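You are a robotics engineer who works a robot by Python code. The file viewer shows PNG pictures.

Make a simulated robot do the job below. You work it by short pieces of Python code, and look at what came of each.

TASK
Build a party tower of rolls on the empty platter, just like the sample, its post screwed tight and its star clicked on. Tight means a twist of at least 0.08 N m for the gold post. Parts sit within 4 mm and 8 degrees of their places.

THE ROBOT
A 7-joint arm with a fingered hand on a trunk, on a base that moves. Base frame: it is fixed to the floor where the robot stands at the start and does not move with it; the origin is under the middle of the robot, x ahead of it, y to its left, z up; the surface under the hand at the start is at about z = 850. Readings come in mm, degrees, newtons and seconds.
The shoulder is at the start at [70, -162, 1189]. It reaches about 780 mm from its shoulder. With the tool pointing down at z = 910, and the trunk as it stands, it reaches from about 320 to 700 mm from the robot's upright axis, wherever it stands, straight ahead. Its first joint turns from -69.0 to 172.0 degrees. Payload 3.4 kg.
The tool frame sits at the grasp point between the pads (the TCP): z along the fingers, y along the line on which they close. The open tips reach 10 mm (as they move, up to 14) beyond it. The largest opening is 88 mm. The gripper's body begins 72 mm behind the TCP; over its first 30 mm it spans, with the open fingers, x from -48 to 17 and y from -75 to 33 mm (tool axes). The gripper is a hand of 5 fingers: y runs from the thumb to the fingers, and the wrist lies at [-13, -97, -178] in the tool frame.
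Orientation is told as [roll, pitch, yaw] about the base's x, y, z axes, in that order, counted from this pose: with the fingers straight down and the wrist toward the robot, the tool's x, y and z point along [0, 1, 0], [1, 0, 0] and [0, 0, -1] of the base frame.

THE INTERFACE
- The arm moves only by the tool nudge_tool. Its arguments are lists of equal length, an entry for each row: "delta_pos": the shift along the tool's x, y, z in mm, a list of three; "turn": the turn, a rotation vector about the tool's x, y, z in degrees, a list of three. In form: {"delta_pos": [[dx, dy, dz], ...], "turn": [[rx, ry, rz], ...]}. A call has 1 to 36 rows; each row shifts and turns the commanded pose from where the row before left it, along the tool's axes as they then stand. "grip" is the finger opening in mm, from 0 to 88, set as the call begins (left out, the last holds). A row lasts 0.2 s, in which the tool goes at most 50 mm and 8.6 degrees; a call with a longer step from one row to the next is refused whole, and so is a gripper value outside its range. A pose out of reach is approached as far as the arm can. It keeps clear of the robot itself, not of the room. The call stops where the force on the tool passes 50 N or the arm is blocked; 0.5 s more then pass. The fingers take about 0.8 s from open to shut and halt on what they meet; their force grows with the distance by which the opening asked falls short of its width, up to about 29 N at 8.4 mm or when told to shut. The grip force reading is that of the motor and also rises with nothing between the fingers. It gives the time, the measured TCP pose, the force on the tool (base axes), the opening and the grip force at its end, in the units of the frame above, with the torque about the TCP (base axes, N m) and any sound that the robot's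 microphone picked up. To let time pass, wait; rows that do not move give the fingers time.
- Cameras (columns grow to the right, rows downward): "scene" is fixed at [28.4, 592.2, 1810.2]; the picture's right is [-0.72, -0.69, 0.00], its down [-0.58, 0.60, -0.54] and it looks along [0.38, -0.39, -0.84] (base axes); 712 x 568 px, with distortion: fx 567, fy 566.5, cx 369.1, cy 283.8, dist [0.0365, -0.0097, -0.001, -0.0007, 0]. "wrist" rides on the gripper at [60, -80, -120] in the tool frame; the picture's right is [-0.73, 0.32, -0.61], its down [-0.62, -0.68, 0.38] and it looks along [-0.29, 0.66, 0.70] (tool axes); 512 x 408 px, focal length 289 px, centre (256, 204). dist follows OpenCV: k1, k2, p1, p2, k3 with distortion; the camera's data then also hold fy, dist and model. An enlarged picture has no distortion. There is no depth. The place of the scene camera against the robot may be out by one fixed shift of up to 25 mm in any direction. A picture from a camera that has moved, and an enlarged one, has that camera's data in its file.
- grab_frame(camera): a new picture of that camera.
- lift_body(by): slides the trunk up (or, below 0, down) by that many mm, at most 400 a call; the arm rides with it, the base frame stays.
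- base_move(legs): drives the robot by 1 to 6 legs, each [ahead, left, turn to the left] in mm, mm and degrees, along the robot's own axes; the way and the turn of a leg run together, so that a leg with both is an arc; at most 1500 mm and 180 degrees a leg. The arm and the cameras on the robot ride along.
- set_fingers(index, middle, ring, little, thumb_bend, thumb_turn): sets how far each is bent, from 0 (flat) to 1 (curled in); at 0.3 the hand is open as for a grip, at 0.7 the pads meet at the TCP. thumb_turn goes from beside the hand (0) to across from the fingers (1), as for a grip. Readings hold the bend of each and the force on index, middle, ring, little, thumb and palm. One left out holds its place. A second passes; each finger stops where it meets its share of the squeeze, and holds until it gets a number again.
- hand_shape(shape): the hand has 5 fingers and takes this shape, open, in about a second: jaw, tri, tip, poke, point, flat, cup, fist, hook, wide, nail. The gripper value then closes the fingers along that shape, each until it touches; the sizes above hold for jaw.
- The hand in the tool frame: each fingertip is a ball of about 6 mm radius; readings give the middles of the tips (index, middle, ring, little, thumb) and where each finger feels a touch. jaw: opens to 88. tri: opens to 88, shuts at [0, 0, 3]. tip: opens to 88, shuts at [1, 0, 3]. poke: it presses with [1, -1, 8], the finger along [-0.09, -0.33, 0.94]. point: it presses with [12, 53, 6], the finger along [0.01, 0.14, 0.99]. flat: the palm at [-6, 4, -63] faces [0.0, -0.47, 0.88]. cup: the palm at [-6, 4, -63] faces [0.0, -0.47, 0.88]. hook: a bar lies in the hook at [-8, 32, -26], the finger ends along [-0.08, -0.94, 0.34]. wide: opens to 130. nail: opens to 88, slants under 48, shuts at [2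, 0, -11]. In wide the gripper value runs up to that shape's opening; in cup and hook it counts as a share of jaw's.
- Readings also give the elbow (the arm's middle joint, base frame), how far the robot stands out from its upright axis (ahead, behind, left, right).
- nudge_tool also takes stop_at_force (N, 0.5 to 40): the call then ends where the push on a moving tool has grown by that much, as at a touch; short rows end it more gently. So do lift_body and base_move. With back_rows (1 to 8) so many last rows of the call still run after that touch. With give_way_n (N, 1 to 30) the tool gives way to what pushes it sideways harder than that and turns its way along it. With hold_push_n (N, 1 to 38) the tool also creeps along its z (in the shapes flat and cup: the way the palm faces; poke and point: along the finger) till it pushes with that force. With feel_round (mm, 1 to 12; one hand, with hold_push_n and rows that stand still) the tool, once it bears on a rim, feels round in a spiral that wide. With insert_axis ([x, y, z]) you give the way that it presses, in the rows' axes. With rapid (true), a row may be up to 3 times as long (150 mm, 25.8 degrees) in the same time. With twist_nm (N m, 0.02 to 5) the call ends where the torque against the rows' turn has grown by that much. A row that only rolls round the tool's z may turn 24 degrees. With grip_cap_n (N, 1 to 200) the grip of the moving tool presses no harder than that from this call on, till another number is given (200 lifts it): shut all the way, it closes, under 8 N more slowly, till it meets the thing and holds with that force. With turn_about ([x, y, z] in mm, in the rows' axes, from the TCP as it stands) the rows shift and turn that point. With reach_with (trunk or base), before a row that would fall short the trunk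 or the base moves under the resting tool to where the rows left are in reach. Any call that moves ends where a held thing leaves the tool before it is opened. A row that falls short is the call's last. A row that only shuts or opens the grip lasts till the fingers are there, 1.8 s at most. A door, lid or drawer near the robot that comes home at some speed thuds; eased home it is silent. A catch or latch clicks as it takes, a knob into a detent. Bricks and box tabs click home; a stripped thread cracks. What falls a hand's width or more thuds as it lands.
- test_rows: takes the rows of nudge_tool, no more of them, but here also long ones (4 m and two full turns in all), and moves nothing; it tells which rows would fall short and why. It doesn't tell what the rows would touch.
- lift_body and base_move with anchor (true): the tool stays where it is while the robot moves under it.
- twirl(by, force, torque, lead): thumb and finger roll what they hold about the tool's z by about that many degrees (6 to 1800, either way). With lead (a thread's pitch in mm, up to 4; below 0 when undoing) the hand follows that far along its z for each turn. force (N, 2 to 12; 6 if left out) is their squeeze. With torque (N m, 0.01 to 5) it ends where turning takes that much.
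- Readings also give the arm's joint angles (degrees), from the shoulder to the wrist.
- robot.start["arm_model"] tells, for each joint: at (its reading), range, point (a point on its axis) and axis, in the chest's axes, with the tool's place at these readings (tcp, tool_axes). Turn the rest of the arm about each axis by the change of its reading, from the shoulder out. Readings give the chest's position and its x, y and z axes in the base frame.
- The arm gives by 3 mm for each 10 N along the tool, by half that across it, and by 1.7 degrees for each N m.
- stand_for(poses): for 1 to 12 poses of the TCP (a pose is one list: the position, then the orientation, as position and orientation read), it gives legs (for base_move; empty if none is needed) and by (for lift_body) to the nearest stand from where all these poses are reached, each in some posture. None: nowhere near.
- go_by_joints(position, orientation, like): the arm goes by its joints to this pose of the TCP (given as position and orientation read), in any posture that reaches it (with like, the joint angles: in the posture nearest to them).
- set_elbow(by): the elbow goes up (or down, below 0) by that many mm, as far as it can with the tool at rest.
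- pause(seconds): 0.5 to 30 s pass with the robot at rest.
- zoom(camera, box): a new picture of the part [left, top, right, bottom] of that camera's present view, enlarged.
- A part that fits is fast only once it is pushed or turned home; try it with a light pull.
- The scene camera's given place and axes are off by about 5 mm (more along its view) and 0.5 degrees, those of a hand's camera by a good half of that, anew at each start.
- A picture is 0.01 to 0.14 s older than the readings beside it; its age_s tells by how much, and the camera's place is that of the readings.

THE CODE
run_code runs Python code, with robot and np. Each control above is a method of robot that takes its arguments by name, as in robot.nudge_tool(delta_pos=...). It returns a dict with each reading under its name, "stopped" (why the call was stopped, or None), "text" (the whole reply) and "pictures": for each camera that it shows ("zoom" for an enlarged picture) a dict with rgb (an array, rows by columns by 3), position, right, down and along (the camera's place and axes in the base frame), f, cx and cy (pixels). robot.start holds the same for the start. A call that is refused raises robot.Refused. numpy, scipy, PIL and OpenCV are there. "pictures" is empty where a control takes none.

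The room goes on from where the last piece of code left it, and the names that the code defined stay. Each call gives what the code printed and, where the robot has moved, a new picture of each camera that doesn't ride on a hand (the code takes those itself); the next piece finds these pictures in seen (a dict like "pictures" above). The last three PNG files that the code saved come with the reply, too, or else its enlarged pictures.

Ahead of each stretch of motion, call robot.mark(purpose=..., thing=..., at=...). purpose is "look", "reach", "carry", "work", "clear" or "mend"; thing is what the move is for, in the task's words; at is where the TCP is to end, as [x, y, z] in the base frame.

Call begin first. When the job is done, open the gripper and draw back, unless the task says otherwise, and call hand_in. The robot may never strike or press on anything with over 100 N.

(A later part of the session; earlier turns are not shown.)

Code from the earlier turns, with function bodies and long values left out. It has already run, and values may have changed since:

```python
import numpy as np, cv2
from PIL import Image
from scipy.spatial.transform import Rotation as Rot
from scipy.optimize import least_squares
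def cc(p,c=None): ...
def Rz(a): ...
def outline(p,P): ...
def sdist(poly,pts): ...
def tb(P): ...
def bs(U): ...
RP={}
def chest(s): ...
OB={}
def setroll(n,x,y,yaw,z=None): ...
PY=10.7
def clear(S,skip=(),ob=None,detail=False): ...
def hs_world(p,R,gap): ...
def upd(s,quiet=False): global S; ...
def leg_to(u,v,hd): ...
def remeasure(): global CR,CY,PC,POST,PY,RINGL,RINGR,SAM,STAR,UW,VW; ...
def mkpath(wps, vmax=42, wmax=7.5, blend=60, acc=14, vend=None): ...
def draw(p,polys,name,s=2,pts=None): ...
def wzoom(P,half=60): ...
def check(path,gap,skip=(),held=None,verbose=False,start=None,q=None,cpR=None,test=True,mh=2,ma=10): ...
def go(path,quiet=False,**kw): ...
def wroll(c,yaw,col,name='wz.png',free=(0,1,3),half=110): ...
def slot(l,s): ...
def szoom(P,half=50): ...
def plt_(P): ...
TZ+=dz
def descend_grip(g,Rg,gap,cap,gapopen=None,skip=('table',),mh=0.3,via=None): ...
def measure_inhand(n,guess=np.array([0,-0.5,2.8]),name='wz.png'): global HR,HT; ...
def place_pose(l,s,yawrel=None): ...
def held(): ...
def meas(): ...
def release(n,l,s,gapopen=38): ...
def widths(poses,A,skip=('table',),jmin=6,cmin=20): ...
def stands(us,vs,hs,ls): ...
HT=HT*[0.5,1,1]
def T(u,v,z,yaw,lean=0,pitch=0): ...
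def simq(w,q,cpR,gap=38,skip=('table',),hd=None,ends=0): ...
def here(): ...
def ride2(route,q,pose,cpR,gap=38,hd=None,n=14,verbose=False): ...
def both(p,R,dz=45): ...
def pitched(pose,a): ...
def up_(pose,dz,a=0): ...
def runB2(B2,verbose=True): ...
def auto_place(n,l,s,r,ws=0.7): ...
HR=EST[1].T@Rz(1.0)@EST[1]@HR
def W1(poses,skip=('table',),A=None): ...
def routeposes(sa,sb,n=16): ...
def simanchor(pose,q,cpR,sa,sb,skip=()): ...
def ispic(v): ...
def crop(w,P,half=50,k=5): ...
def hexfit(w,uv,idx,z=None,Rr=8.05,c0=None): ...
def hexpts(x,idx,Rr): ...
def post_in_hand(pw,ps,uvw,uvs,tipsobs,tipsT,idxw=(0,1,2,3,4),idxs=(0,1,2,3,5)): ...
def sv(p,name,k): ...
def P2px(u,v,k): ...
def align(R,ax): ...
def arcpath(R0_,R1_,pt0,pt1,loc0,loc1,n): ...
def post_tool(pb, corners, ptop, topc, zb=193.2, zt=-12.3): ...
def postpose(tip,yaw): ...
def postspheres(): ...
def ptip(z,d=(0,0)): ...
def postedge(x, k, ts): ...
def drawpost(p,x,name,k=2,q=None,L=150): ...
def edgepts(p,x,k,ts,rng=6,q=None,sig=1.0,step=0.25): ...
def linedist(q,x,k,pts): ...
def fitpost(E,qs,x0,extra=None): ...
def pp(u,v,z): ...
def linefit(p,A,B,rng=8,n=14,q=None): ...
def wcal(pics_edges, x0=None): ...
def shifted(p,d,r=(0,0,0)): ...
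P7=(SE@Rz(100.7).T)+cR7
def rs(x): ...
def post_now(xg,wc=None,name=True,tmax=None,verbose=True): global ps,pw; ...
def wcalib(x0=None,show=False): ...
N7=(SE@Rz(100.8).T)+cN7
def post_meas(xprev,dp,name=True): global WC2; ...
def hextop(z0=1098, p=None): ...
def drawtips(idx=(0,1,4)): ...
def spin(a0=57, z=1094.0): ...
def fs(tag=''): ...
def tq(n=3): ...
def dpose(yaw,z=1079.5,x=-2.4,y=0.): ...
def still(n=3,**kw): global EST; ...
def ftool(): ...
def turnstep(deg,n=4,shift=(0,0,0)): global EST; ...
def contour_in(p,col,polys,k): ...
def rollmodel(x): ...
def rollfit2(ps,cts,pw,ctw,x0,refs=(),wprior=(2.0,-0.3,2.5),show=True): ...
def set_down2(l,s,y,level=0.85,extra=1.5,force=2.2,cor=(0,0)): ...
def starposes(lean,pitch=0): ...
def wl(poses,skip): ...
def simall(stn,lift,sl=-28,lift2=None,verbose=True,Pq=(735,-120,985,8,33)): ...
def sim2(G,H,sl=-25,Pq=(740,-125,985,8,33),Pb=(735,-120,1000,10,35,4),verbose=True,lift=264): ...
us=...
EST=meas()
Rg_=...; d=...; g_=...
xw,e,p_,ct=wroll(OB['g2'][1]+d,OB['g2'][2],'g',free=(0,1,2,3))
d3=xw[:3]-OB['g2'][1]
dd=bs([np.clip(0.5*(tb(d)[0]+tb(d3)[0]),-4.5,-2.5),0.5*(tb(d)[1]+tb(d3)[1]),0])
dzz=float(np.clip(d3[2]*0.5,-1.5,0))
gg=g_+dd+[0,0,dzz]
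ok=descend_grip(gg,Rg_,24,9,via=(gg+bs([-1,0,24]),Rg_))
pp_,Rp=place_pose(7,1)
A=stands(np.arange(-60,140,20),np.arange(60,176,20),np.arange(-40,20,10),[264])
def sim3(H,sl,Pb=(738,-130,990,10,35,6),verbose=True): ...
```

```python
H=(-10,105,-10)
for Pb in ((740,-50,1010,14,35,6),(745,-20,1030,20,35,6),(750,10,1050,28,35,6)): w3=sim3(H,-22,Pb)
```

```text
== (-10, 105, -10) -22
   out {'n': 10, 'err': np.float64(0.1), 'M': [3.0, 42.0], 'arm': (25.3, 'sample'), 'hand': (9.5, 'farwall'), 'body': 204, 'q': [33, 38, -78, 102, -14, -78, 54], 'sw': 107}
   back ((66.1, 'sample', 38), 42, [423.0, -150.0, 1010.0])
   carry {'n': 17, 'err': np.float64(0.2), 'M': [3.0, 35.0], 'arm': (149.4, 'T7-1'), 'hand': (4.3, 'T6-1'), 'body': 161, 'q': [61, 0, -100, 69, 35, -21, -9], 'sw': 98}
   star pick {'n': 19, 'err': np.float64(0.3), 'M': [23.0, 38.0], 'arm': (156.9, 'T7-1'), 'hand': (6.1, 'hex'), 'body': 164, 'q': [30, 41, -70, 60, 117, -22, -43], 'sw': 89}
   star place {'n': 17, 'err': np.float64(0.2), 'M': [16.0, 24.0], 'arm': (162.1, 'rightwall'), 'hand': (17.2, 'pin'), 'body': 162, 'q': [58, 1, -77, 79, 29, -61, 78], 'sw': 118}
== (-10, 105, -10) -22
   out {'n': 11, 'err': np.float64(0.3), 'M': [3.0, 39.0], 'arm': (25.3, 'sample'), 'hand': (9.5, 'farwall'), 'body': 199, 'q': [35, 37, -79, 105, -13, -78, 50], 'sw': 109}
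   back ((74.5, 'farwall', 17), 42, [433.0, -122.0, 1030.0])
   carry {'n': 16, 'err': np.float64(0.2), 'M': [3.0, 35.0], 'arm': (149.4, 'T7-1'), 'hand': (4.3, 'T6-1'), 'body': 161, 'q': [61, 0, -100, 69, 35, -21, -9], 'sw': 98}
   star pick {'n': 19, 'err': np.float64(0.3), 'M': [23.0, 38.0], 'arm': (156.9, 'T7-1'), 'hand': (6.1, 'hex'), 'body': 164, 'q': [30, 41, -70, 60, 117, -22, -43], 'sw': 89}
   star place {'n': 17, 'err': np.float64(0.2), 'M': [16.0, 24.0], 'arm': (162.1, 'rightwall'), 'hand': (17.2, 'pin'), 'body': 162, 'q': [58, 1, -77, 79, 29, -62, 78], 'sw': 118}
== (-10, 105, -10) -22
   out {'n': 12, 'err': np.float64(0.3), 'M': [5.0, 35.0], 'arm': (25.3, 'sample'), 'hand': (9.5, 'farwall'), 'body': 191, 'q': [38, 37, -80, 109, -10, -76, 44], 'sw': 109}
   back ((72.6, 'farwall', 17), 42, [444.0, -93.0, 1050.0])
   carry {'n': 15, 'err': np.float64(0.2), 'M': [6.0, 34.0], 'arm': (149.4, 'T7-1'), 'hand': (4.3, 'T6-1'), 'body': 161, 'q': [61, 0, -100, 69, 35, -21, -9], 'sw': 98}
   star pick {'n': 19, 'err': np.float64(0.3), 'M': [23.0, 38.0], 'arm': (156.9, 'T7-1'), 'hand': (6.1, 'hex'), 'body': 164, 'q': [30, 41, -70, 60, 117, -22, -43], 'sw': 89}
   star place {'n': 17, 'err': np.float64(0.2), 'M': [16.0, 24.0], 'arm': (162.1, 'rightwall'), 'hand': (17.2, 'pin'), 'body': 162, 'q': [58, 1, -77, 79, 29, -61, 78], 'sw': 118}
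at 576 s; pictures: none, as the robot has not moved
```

```python
Pb=(755,-75,985,24,35,6);w3=sim3(H,-22,Pb)
path=mkpath(w3,vmax=34,acc=8,blend=25)
if check(path,29,skip=('table',),held=held(),mh=0.5):
    robot.mark(purpose='carry',thing='green roll',at=pp_.round(1).tolist())
    go(path)
    r_=ride2([here(),H],np.array(S['joint angles']),EST,chest(S),hd=held());print(r_[:2],leg_to(*H))
    if not S['stopped'] and r_[0][0]>30 and np.linalg.norm(EST[0]-path[-1][0])<6:
        upd(robot.base_move(legs=[leg_to(*H)]));EST=meas();print(here())
        pw=wzoom(EST[0]+EST[1]@HT,125);sv(pw,'wz.png',2)
```

```text
== (-10, 105, -10) -22
   out {'n': 9, 'err': np.float64(0.1), 'M': [20.0, 48.0], 'arm': (25.4, 'sample'), 'hand': (9.5, 'farwall'), 'body': 204, 'q': [33, 43, -79, 96, -16, -61, 54], 'sw': 98}
   back ((37.4, 'sample', 40), 42, [434.0, -178.0, 985.0])
   carry {'n': 18, 'err': np.float64(0.2), 'M': [15.0, 36.0], 'arm': (149.6, 'T7-1'), 'hand': (4.3, 'T6-1'), 'body': 161, 'q': [61, 0, -101, 69, 35, -21, -8], 'sw': 97}
   star pick {'n': 19, 'err': np.float64(0.3), 'M': [23.0, 38.0], 'arm': (157.1, 'T7-1'), 'hand': (6.1, 'hex'), 'body': 165, 'q': [31, 41, -70, 60, 118, -22, -44], 'sw': 88}
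   star place {'n': 17, 'err': np.float64(0.2), 'M': [16.0, 24.0], 'arm': (162.1, 'rightwall'), 'hand': (17.2, 'pin'), 'body': 163, 'q': [59, 1, -78, 79, 29, -61, 78], 'sw': 118}
12 rows; hand (9.1, 'farwall', 17, 0) arm (25.7, 'sample', 0, 2) held [(36.0, 'farwall', 0, 0), (37.0, 'farwall', 0, 1)] ikerr 0.2 margins [20. 47.] q end [ 33.  43. -80.  96. -16. -61.  54.] sw 97
t 578.6 stop  | pos [755.5, 84.0, 984.9] tb [756.6 -73.6 984.9] ori [-35.0, -6.2, 35.5] | F [-0.2, 0.4, -0.5] gap 27.1 ff [3.5, 2.0, 5.6] False | q [33, 42, -80, 96, -16, -61, 54] sw 98 cz 1451.5
    touch [[7.3, 14.7, 3.2], [-6.2, 15.4, 5.4], None, None, [0.0, -15.4, 2.7]]
   err [1.1 0.8 0.4] [0.17, -0.13, -0.45]
((37.3, 'sample', 40), 42) [-276.050419490298, -43.50217556812198, -10.2]
t 580.7 stop  | pos [468.7, -85.4, 986.4] tb [ 441.  -180.2  986.4] ori [-34.9, -6.2, 24.8] | F [-0.6, -0.4, -1.5] gap 27.1 ff [3.4, 1.9, 5.4] False | q [33, 42, -79, 96, -16, -61, 54] sw 98 cz 1452.8
    touch [[7.3, 15.1, 3.3], [-6.0, 15.2, 4.9], None, None, [-0.3, -15.0, 3.0]]
(np.float64(-3.3781544916326345), np.float64(106.1784727344986), -10.6)
at 581 s; pictures: scene, wz.png
```

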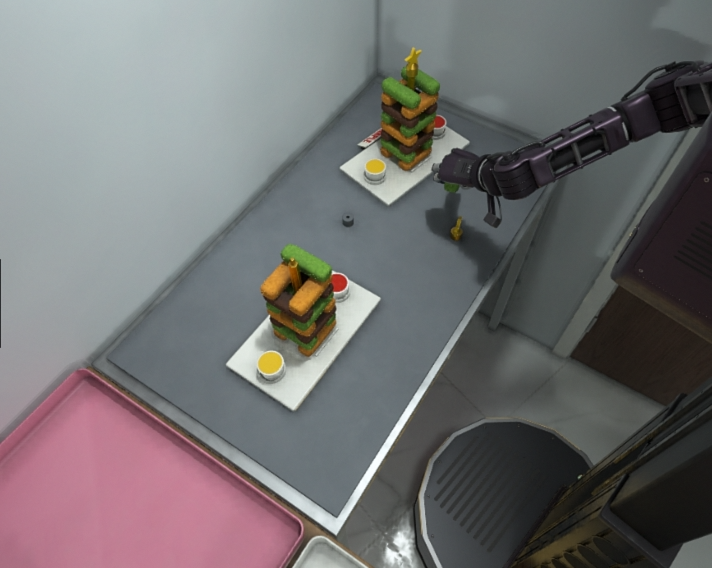

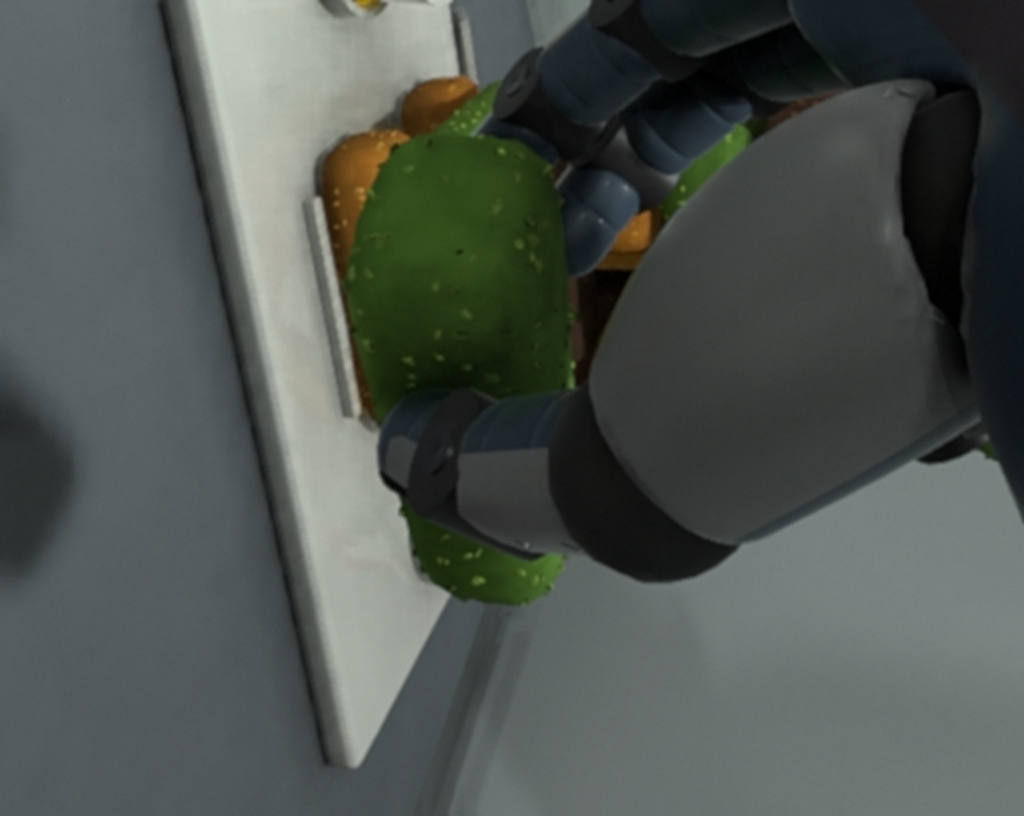

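```python
ctw=contour_in(pw,'g',[[(335,250),(380,160),(410,125),(440,132),(440,180),(395,300),(385,400),(350,400)],[(395,520),(440,560),(555,575),(575,575),(560,620),(400,620)],[(555,285),(585,285),(585,340),(555,340)]],2)
cg=EST[0]+EST[1]@HT;yh=np.degrees(np.arctan2(*(EST[1]@HR)[1::-1,0]));ps=szoom(cg,40)
def fitw(pw,ctw,x0):
    ctr=EST[0]+EST[1]@np.array([0,-0.3,3.])
    def rs(x):
        P=rollmodel(x);q=cc(pw);Rr=Rz(x[3])@Rot.from_euler('xy',x[4:6],degrees=True).as_matrix();loc=(ctr-x[:3])@Rr
        return np.r_[sdist(outline(q,P),ctw)*((x[:3]-q['position'])@q['along'])/q['f']+0.2,(loc[1]-LOC0[1])*1.0,(loc[2]-LOC0[2])*0.3,(loc[0]-LOC0[0])*0.5,x[4]*0.1]
    s=least_squares(rs,x0,loss='cauchy',f_scale=1.5);s=least_squares(rs,s.x,loss='cauchy',f_scale=0.5);return s.x,np.median(np.abs(s.fun))
LOC0=(np.array([0,-0.3,3.])-HT)@HR;print(LOC0)
x,e=fitw(pw,ctw,np.r_[cg,yh,0,-10]);print(x,e,yh,x[:3]-cg)
im=draw(pw,[outline(cc(pw),rollmodel(x))],None)
for u,v in ctw: cv2.circle(im,(int(2*u+.5),int(2*v+.5)),1,(0,255,255),-1)
Image.fromarray(im).save('wz.png');Image.fromarray(draw(ps,[outline(cc(ps),rollmodel(x))],None,1.5)).save('sz.png')
```

```text
[17.4 -2.4 -0.8]
[ 478.1 -104.5  977.8  116.4    0.9  -11.3] 0.15653814529542565 115.61884515290835 [ 3.7 -0.9 -6.1]
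at 581 s; pictures: wz.png, sz.png
```

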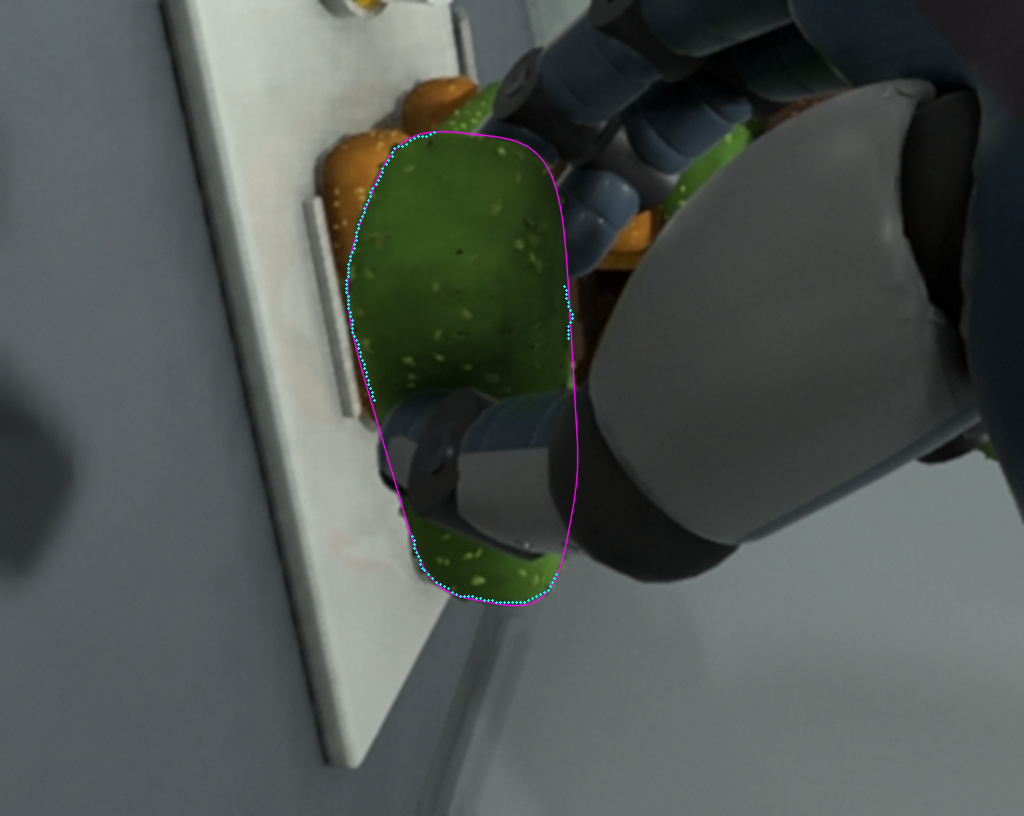

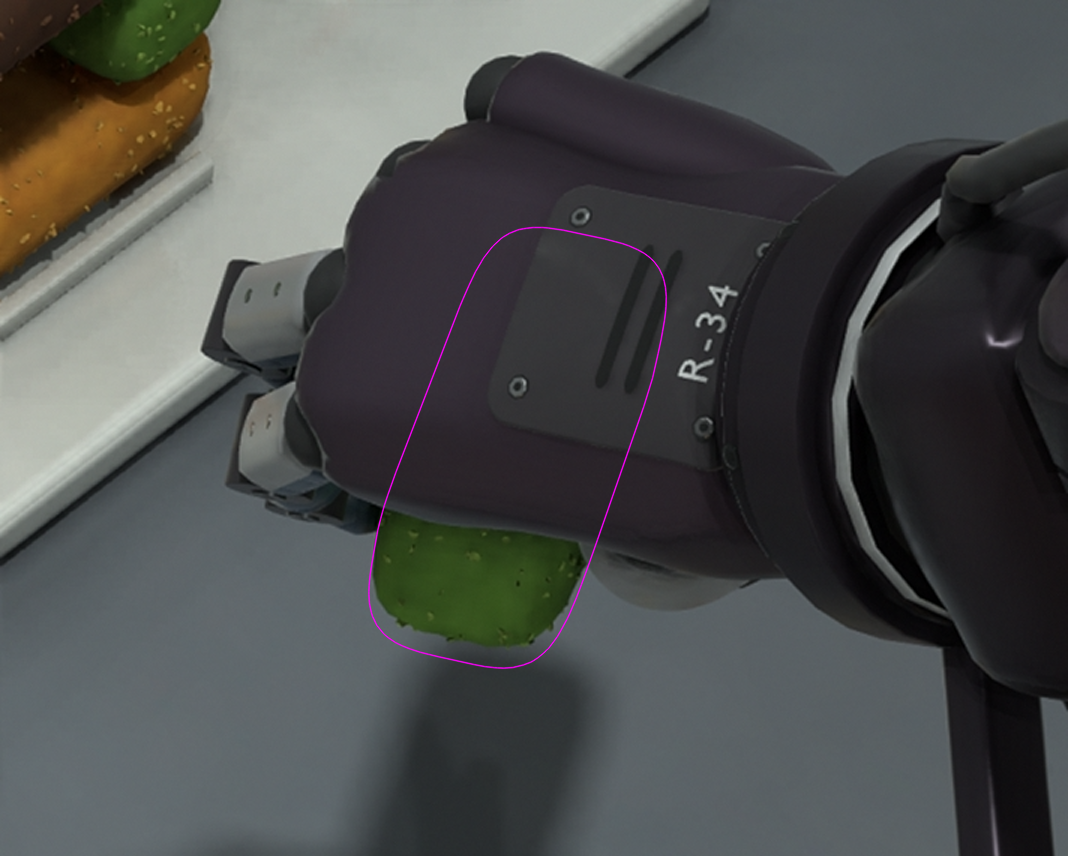

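```python
HT=(x[:3]-EST[0])@EST[1];HR=EST[1].T@Rz(x[3])@Rot.from_euler('xy',x[4:6],degrees=True).as_matrix()
pp_,Rp=place_pose(7,1);c_,yw=slot(7,1)
for a in (0,3,6):
    D=Rot.from_rotvec(Rz(PY)@[0,np.radians(a),0]).as_matrix();print(a,clear(hs_world(c_+D@(pp_-c_)+[0,0,29*np.radians(a)],D@Rp,29),('table',),detail=True)[:3])
D=Rot.from_rotvec(Rz(PY)@[0,np.radians(3),0]).as_matrix();ph,Rh=c_+D@(pp_-c_)+[0,0,15],D@Rp
w4=[EST,T(470,-20,1085,42,37,6),T(495,130,1160,75,40,6),T(510,240,1150,88,42,6),(ph+Rz(PY)@[-1,6,32],Rh),(ph,Rh)]
path=mkpath(w4,vmax=32,wmax=6.5,acc=6,blend=35)
ok=check(path,29,skip=('table',),held=held(),mh=0.5,verbose=True)
```

```text
0 [(5.6, 'T6-1', 25), (8.1, 'hex', 25), (11.7, 'T7-1', 26)]
3 [(8.1, 'hex', 25), (8.2, 'T6-1', 25), (12.5, 'T7-1', 26)]
6 [(8.0, 'hex', 25), (10.9, 'T6-1', 25), (13.6, 'T7-1', 26)]
0 [ 441.3 -176.1  988.1] [ 33.  43. -80.  97. -16. -61.  54.] sw 98 e 0.0 (59.8, 'star', 25) (194.5, 'rightwall', 4) (55.5, 'star', 14, 0)
1 [ 443.  -167.1  993.7] [ 34.  42. -80.  98. -16. -61.  52.] sw 98 e 0.1 (65.2, 'star', 25) (194.5, 'rightwall', 4) (60.6, 'star', 10, 1)
2 [ 445.5 -153.2 1002.3] [ 35.  42. -81. 100. -16. -62.  50.] sw 99 e 0.0 (74.4, 'star', 25) (195.1, 'rightwall', 4) (68.8, 'star', 10, 2)
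3 [ 449.  -134.3 1014. ] [ 36.  42. -81. 103. -15. -62.  47.] sw 101 e 0.1 (87.2, 'star', 25) (196.3, 'rightwall', 4) (81.1, 'star', 6, 3)
4 [ 453.4 -110.4 1028.9] [ 38.  41. -82. 105. -13. -63.  44.] sw 102 e 0.0 (104.0, 'star', 25) (198.8, 'rightwall', 4) (99.3, 'star', 2, 4)
5 [ 458.3  -83.9 1045.3] [ 40.  40. -84. 108. -11. -63.  40.] sw 103 e 0.0 (125.6, 'star', 25) (202.7, 'rightwall', 4) (121.5, 'star', 6, 5)
6 [ 463.1  -57.4 1061.8] [ 43.  38. -85. 110.  -9. -64.  36.] sw 105 e 0.0 (150.2, 'star', 25) (207.9, 'rightwall', 4) (144.3, 'star', 6, 6)
7 [ 468.   -30.7 1078. ] [ 45.  36. -85. 112.  -6. -63.  32.] sw 105 e 0.0 (144.9, 'T7-1', 12) (214.4, 'rightwall', 4) (169.2, 'star', 2, 7)
8 [ 472.7   -3.4 1093.1] [ 48.  34. -87. 113.  -3. -62.  29.] sw 106 e 0.0 (122.1, 'T7-1', 12) (221.6, 'rightwall', 4) (146.7, 'T7-1', 16, 8)
9 [ 477.4   24.5 1107.2] [ 51.  32. -88. 113.  -0. -60.  25.] sw 106 e 0.1 (103.2, 'T7-1', 12) (229.6, 'rightwall', 4) (122.8, 'T7-1', 16, 9)
10 [ 482.1   52.4 1121.2] [ 54.  29. -89. 113.   3. -58.  21.] sw 105 e 0.1 (90.7, 'T7-1', 11) (238.7, 'rightwall', 4) (102.1, 'T7-1', 16, 10)
11 [ 486.7   80.4 1135.2] [ 57.  27. -90. 112.   7. -55.  18.] sw 104 e 0.1 (81.2, 'T7-1', 9) (249.1, 'rightwall', 4) (86.6, 'T7-1', 16, 11)
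12 [ 491.4  108.4 1148.8] [ 61.  24. -91. 111.  12. -52.  14.] sw 103 e 0.1 (74.5, 'T7-1', 9) (261.2, 'rightwall', 4) (77.8, 'T7-1', 12, 12)
13 [ 495.9  137.6 1156.4] [ 63.  20. -92. 108.  15. -48.  11.] sw 102 e 0.0 (64.9, 'pin', 9) (263.1, 'T7-1', 0) (66.6, 'pin', 8, 13)
14 [ 500.2  168.2 1156.5] [ 65.  16. -94. 103.  17. -45.   9.] sw 101 e 0.0 (49.5, 'pin', 9) (247.8, 'T7-1', 0) (41.0, 'pin', 4, 14)
15 [ 504.5  199.4 1153.7] [ 66.  11. -95.  98.  19. -42.   7.] sw 101 e 0.0 (45.3, 'pin', 9) (231.1, 'T7-1', 0) (26.1, 'pin', 4, 15)
16 [ 508.7  229.5 1149.8] [ 66.   6. -96.  93.  21. -38.   4.] sw 100 e 0.0 (38.2, 'pin', 25) (215.4, 'T7-1', 0) (26.0, 'pin', 6, 16)
17 [ 512.1  240.4 1131.8] [ 64.   4. -97.  88.  18. -34.   4.] sw 101 e 0.1 (24.4, 'pin', 25) (196.1, 'T7-1', 0) (19.2, 'pin', 10, 17)
18 [ 514.1  239.6 1110.1] [ 60.   4. -97.  84.  14. -31.   4.] sw 103 e 0.2 (14.8, 'hex', 25) (179.3, 'T7-1', 0) (11.5, 'hex', 10, 18)
19 [ 514.9  237.4 1094.4] [ 58.   4. -97.  82.  12. -29.   4.] sw 104 e 0.0 (9.6, 'hex', 25) (168.9, 'T7-1', 0) (8.2, 'hex', 11, 19)
20 [ 515.2  235.6 1084.5] [ 57.   4. -97.  80.  11. -27.   4.] sw 105 e 0.3 (8.5, 'hex', 25) (163.1, 'T7-1', 0) (6.3, 'hex', 10, 20)
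21 [ 515.3  234.8 1080.4] [ 57.   4. -97.  80.  11. -27.   4.] sw 105 e 0.0 (8.1, 'hex', 25) (160.7, 'T7-1', 0) (5.5, 'hex', 10, 21)
22 rows; hand (8.1, 'hex', 25, 21) arm (160.7, 'T7-1', 0, 21) held [(5.5, 'hex', 10, 21), (6.3, 'hex', 10, 20)] ikerr 0.3 margins [17. 31.] q end [ 57.   4. -97.  80.  11. -27.   4.] sw 105
at 581 s; pictures: scene
```

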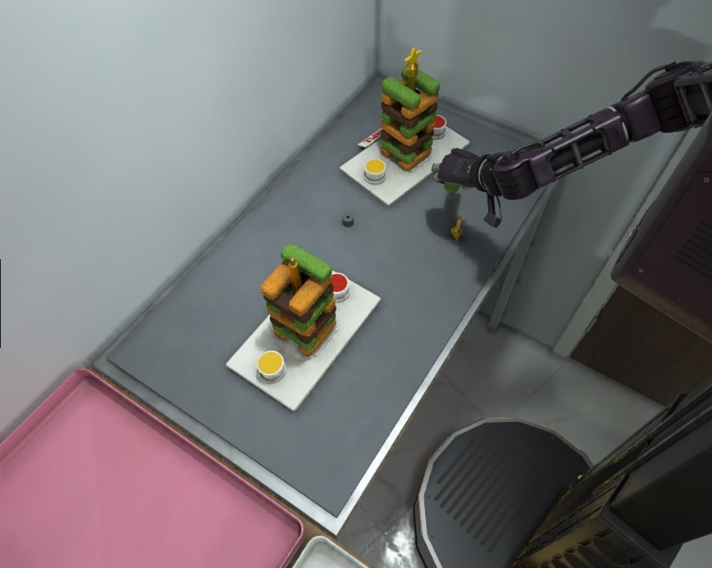

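```python
ph=ph+Rz(PY)@[-1,2.5,2];w4[-1]=(ph,Rh);w4[-2]=(ph+Rz(PY)@[0,5,32],Rh)
path=mkpath(w4,vmax=32,wmax=6.5,acc=6,blend=35)
if check(path,29,skip=('table',),held=held(),mh=0.5):
    go(path)
    cg=EST[0]+EST[1]@HT;ps=szoom(cg);pw=wzoom(cg,125);sv(ps,'sz.png',1.5);sv(pw,'wz.png',2)
```

```text
22 rows; hand (10.0, 'hex', 25, 21) arm (161.4, 'T7-1', 0, 21) held [(8.0, 'hex', 11, 21), (8.7, 'hex', 11, 20)] ikerr 0.3 margins [18. 31.] q end [ 57.   3. -96.  80.  11. -27.   4.] sw 105
t 585.4 stop  | pos [452.3, 339.2, 1081.4] tb [ 512.5  238.6 1081.4] ori [-43.4, -7.2, 99.9] | F [0.3, -0.7, -0.5] gap 26.4 ff [4.8, 2.2, 7.1] False | q [57, 3, -96, 79, 11, -27, 4] sw 105 cz 1452.5
    touch [[6.5, 16.4, 3.4], [-5.7, 15.1, 4.1], None, None, [-0.4, -15.3, 3.1]]
   err [-1.6 -0.3 -0.8] [-0.0, -0.13, 0.16]
at 585 s; pictures: scene, sz.png, wz.png
```

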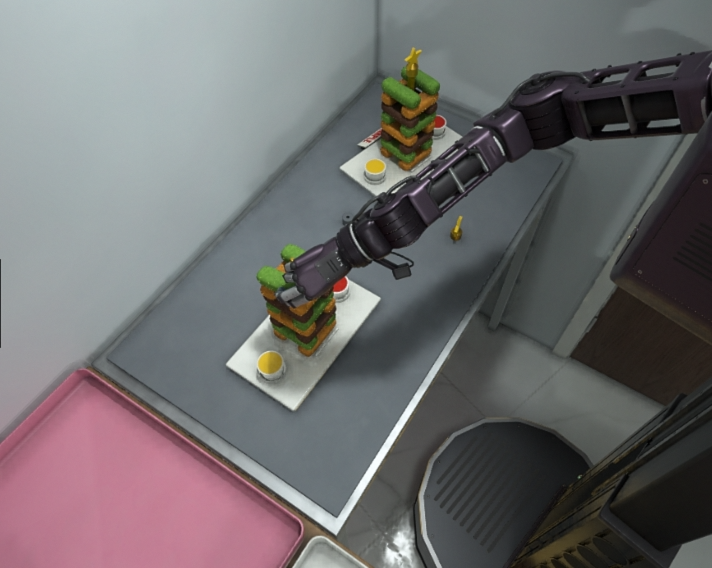

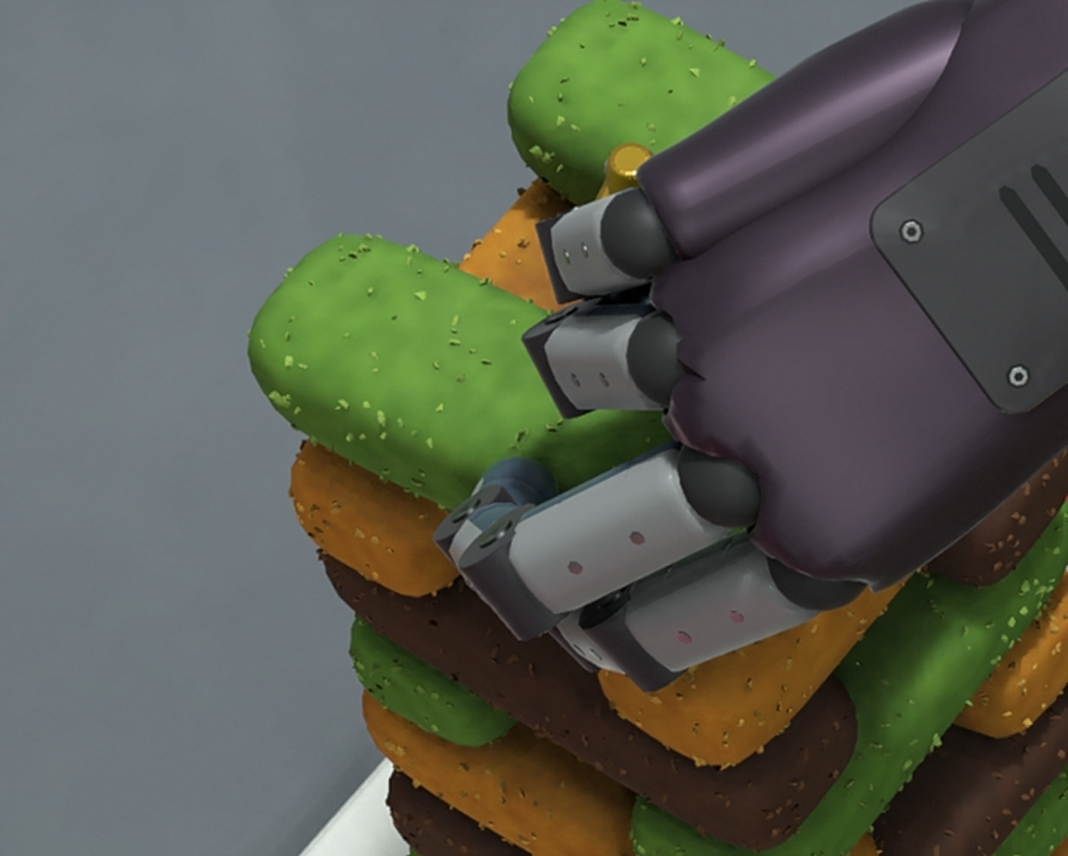

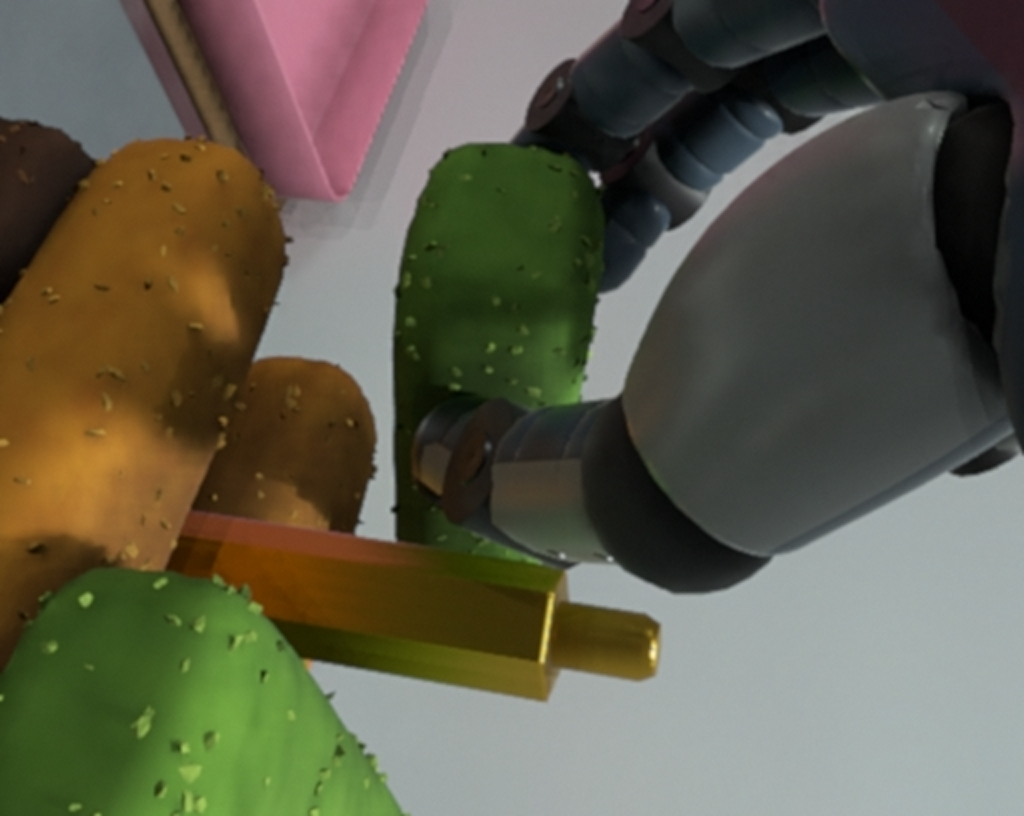

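```python
cts=contour_in(ps,'g',[[(235,222),(440,222),(520,290),(520,315),(400,330),(440,480),(440,515),(235,430)]],1.5)
ctw=contour_in(pw,'g',[[(380,130),(505,130),(505,170),(430,300),(410,535),(380,535)],[(575,300),(615,300),(615,390),(575,390)]],2)
c1=contour_in(pw,'o',[[(140,125),(300,125),(300,320),(250,340),(230,220),(140,170)]],2)
c2=contour_in(pw,'o',[[(270,345),(390,345),(390,520),(345,520),(330,400),(270,380)]],2)
y,e=rollfit2(ps,cts,pw,ctw,np.r_[cg,PY,0,6],refs=[(N7,c1),(P7,c2)])
print(y.round(1),e,'vs slot',plt_(y)-plt_(c_),y[2]-c_[2],y[3]-yw)
```

```text
[ 477.   342.9 1077.    10.4   -4.7   11.5    1.5   -0.3    3.6] 0.15446653193678173 vs slot [-0.4  2.6] 16.20851963293353 -0.11900306286491968
at 585 s; pictures: sz.png, wz.png
```

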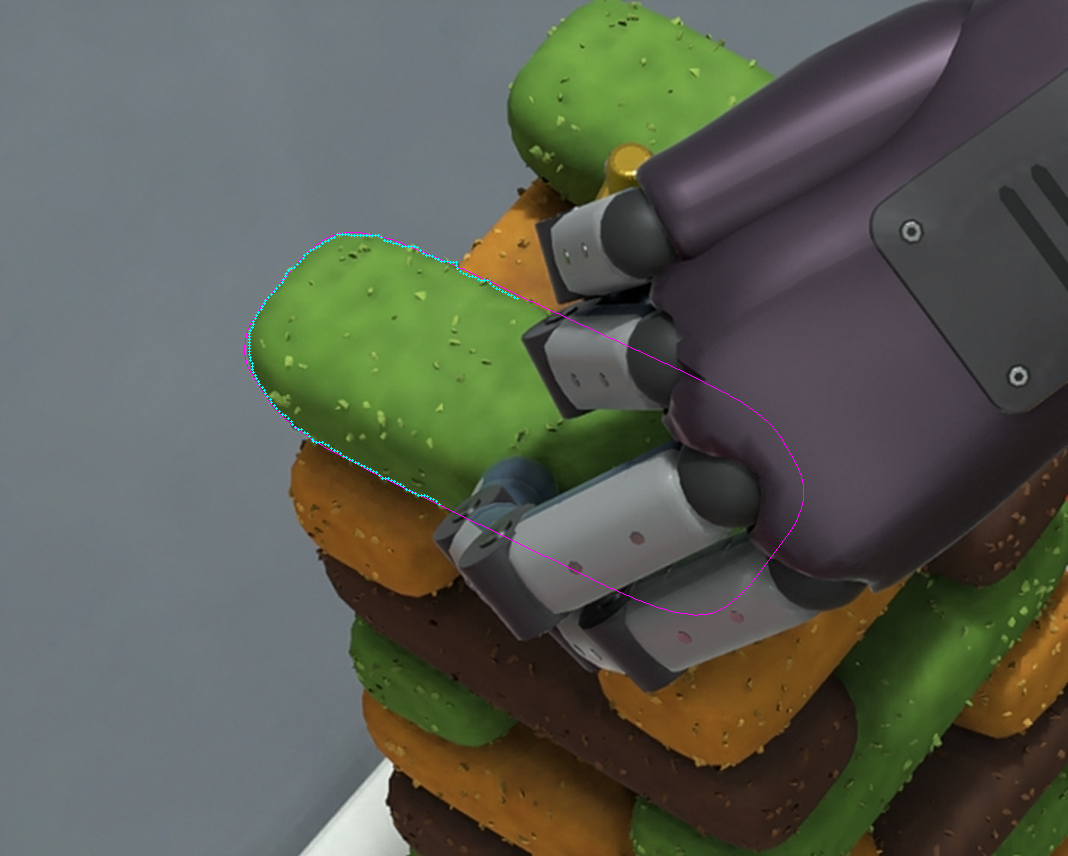

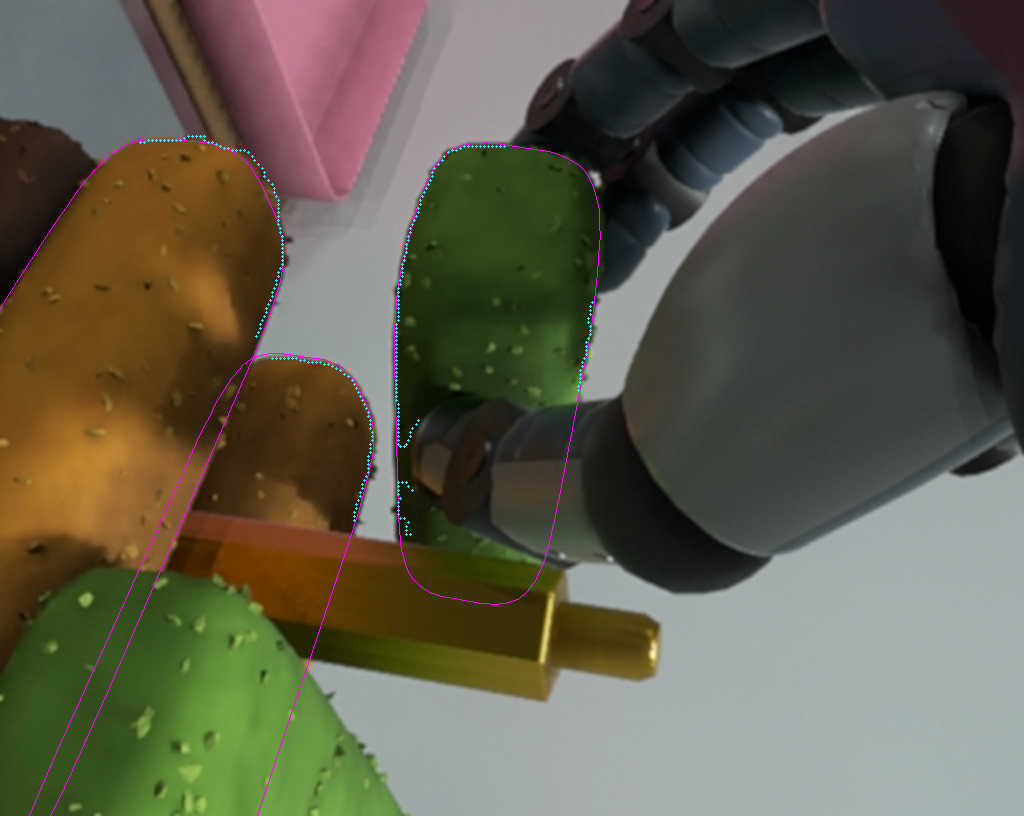

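```python
Rr=Rz(y[3])@Rot.from_euler('xy',y[4:6],degrees=True).as_matrix();Gk=EST[0]+EST[1]@np.array([0,-0.3,3.]);Gr=Gk+[0.5,-0.3,3.2];loc=Rr.T@(Gr-y[:3]);print('grip in roll',loc)
Rfin=Rz(yw)@Rot.from_euler('x',-2.0,degrees=True).as_matrix();Gf=c_+Rfin@loc+Rz(PY)@[0,0.3,0];print(plt_(Gf)-plt_(Gr),Gf[2]-Gr[2])
D=Rot.from_rotvec(Rz(PY)@np.radians([2.7,-2.0,0.1])).as_matrix();R=D@EST[1];tgt=Gk+(Gf-Gr)-R@np.array([0,-0.3,3.])
path=mkpath([EST,(tgt+[0,0,12],R),(tgt-[0,0,1.5],R)],vmax=4,wmax=1.6,acc=4,blend=2,vend=2)
print(len(path),[clear(hs_world(p+[0.5,0,3],R_,29),('table',)) for p,R_ in path[::2]+path[-1:]])
go(path,quiet=True,stop_at_force=2.2);print(S['stopped'],'height',EST[0][2]-tgt[2],S['contact_force'],S['finger forces'])
ps=szoom(c_);pw=wzoom(EST[0]+EST[1]@HT,125);sv(ps,'sz.png',1.5);sv(pw,'wz.png',2)
```

```text
grip in roll [-22.3  -1.    1.4]
[-0.4 -2.4] -20.670227127383214
7 [(10.1, 'hex', 25), (9.7, 'hex', 25), (8.4, 'T6-1', 25), (3.1, 'T6-1', 25), (3.1, 'T6-1', 25)]
None height -0.8100251677487904 [0.3, 0.2, 1.5] [3.0, 2.6, 0.0, 0.0, 4.0, 0.0]
at 587 s; pictures: scene, sz.png, wz.png
```

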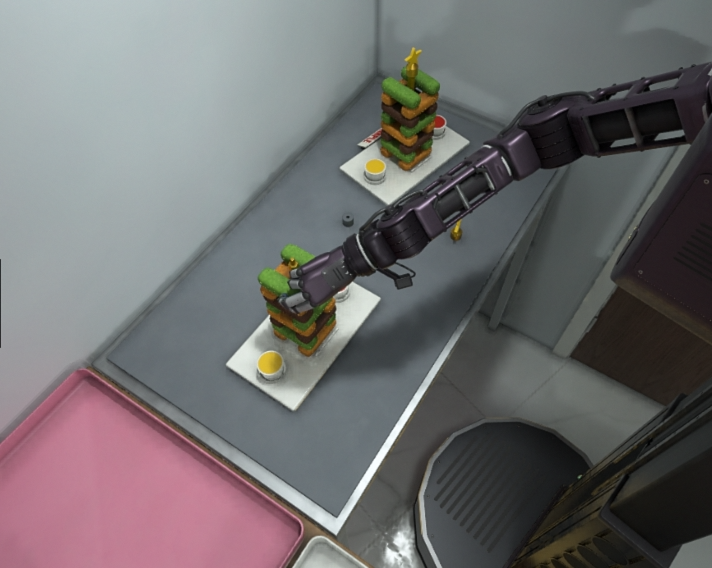

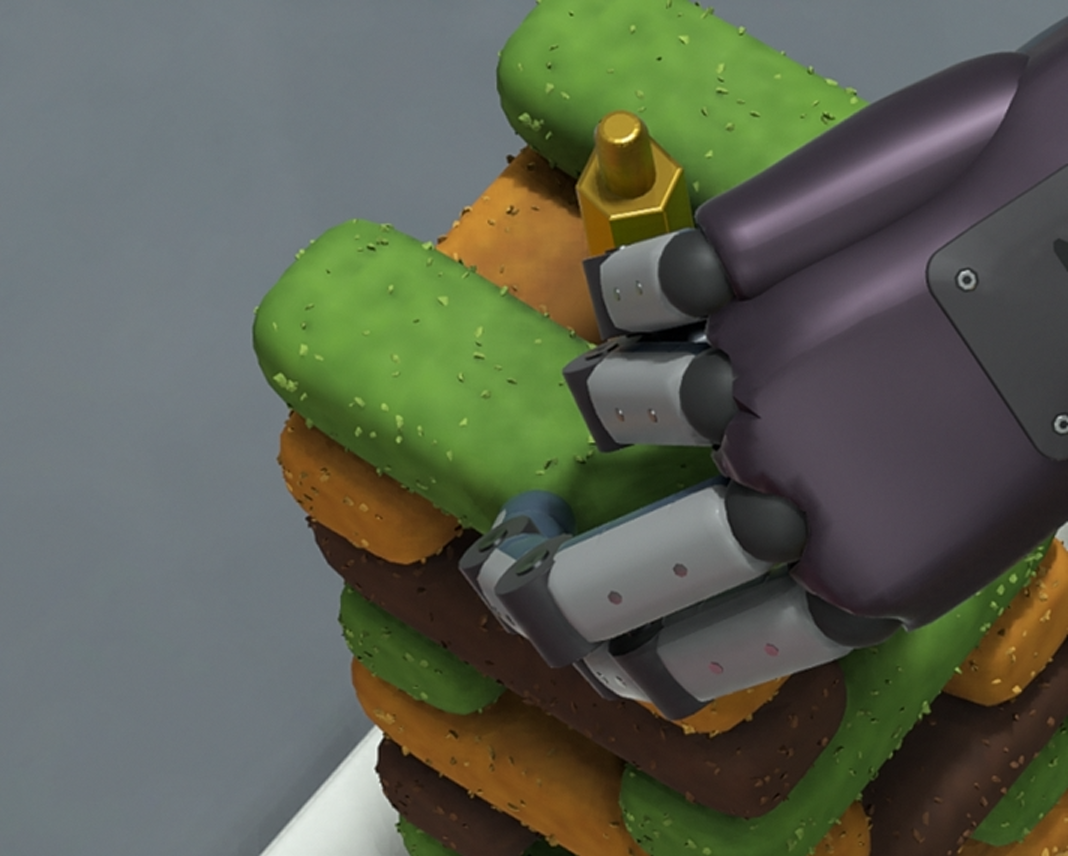

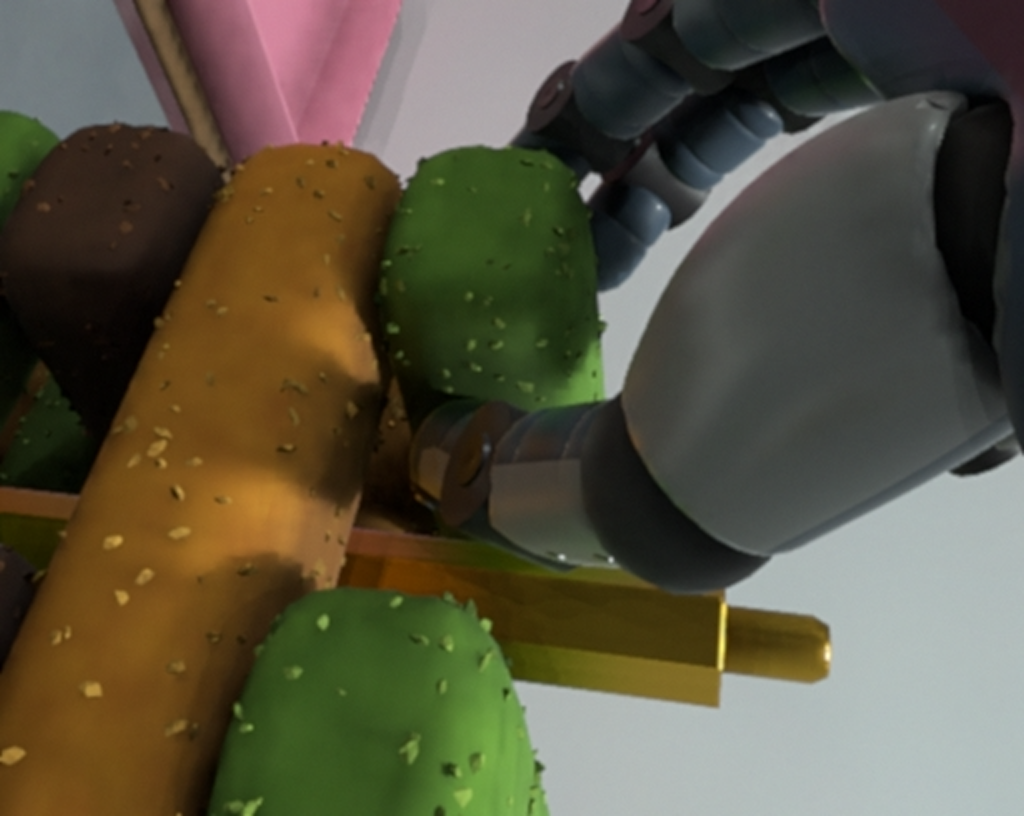

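```python
cts=contour_in(ps,'g',[[(240,205),(430,205),(560,320),(560,345),(400,330),(470,490),(470,535),(240,410)]],1.5)
ctw=contour_in(pw,'g',[[(370,135),(505,135),(505,170),(430,250),(410,350),(370,350)],[(585,300),(615,300),(615,390),(585,390)]],2)
c1=contour_in(pw,'o',[[(240,135),(340,135),(340,170),(240,175)]],2)
y2,e=rollfit2(ps,cts,pw,ctw,np.r_[c_,PY,0,0],refs=[(N7,c1)],wprior=(1.5,-0.3,3.6))
print(y2.round(1),e,'vs slot',plt_(y2)-plt_(c_),y2[2]-c_[2],y2[3]-yw)
print(clear(hs_world(EST[0]+[0.5,0,3],EST[1],37),('table',),detail=True))
```

```text
[ 479.   340.7 1059.5    9.2   -1.5    0.3    4.9    4.2    2.4] 0.11168870837767214 vs slot [1.2 0.1] -1.2429161271700195 -1.3094078974334042
[(3.1, 'T6-1', 25), (6.9, 'T7-1', 26), (8.7, 'hex', 25), (24.8, 'pin', 23)]
at 587 s; pictures: sz.png, wz.png
```

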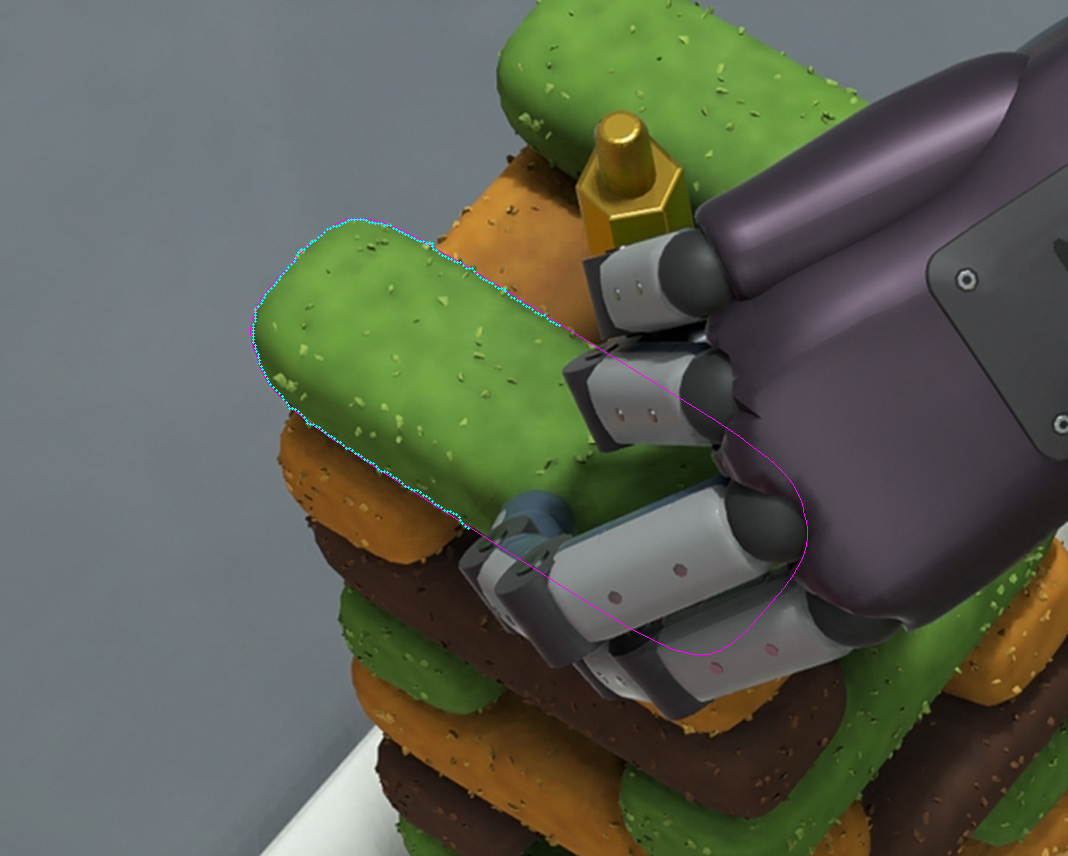

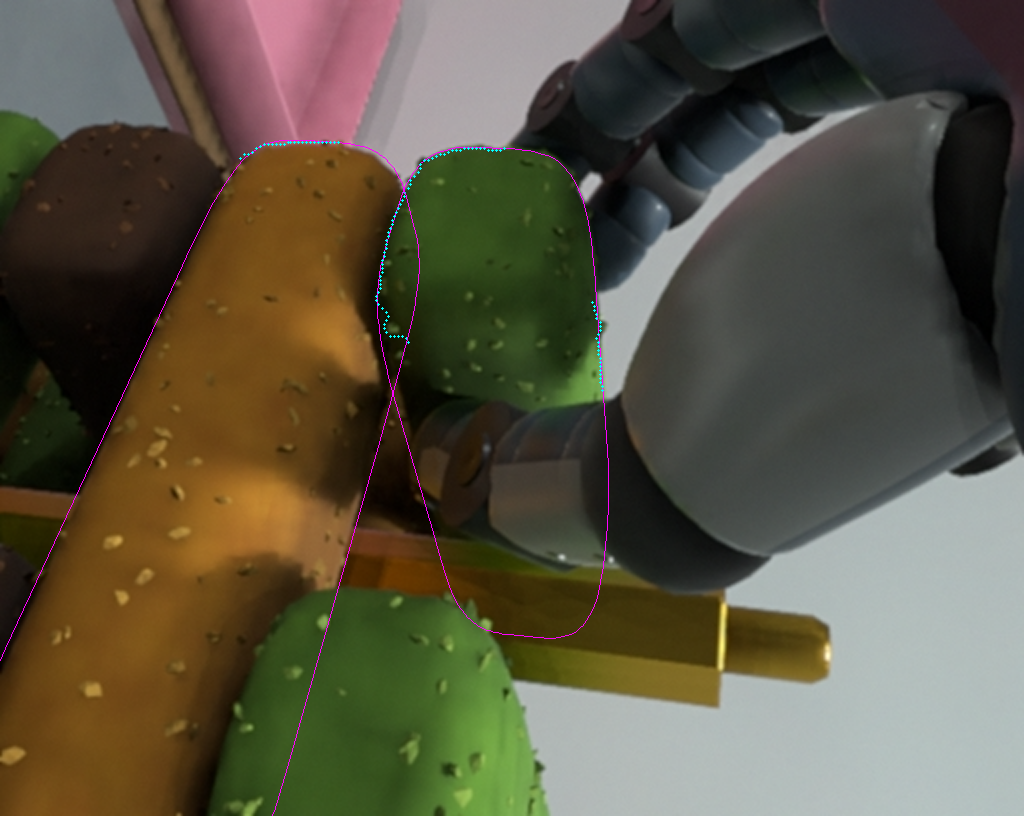

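```python
release('g2',7,1,gapopen=37)
print(S['text'])
p=szoom(np.array([*STAR,TZ+30]),half=32);sv(p,'star.png',1.5)
p2=robot.grab_frame(camera='scene')['pictures']['scene'];sv(p2,'sc.png',1.6)
```

```text
released: vs slot [0.5 0.5] -1.1 e 0.11 159 gap 36.5 [0.1, 0.0, 0.0, 0.0, 0.0, 0.0]
clock: 588.7
position: [453.7, 337.6, 1061.1]
orientation: [-45.6, -10.0, 100.3]
contact_force: [0.7, 0.6, -0.1]
mean force: [-0.15, 0.21, 0.87]
torque: [0.0, 0.0, 0.01]
finger_gap: 36.5
gripper_force: 0.0
shape: tri
bend: [0.53, 0.53, 0.97, 0.98, 0.53, 1.0]
finger forces: [0.1, 0.0, 0.0, 0.0, 0.0, 0.0]
fingertips: [[8.1, 25.4, 4.0], [-7.5, 24.5, 3.2], [-20.7, -6.3, -48.3], [-30.3, -7.1, -53.3], [0.1, -25.3, 1.6]]
joint angles: [50.3, 3.6, -92.4, 75.6, 2.8, -21.5, 3.6]
elbow: [283.2, -44.2, 1252.6]
joints allow a turn about the tool's z of: [30.0, -40.0]
trunk travel left (down, up): [-938.0, 2.0]
robot x, y, heading: [-25.4, 103.1, 1.3]
stands out: [500.0, 261.0, 268.0, 261.0]
chest position: [-25.0, 103.2, 1452.5]
chest axes: [[0.9998, 0.0223, -0.0008], [-0.0223, 0.9998, 0.0005], [0.0008, -0.0005, 1.0]]
at 589 s; pictures: scene, sz.png, star.png, sc.png
```

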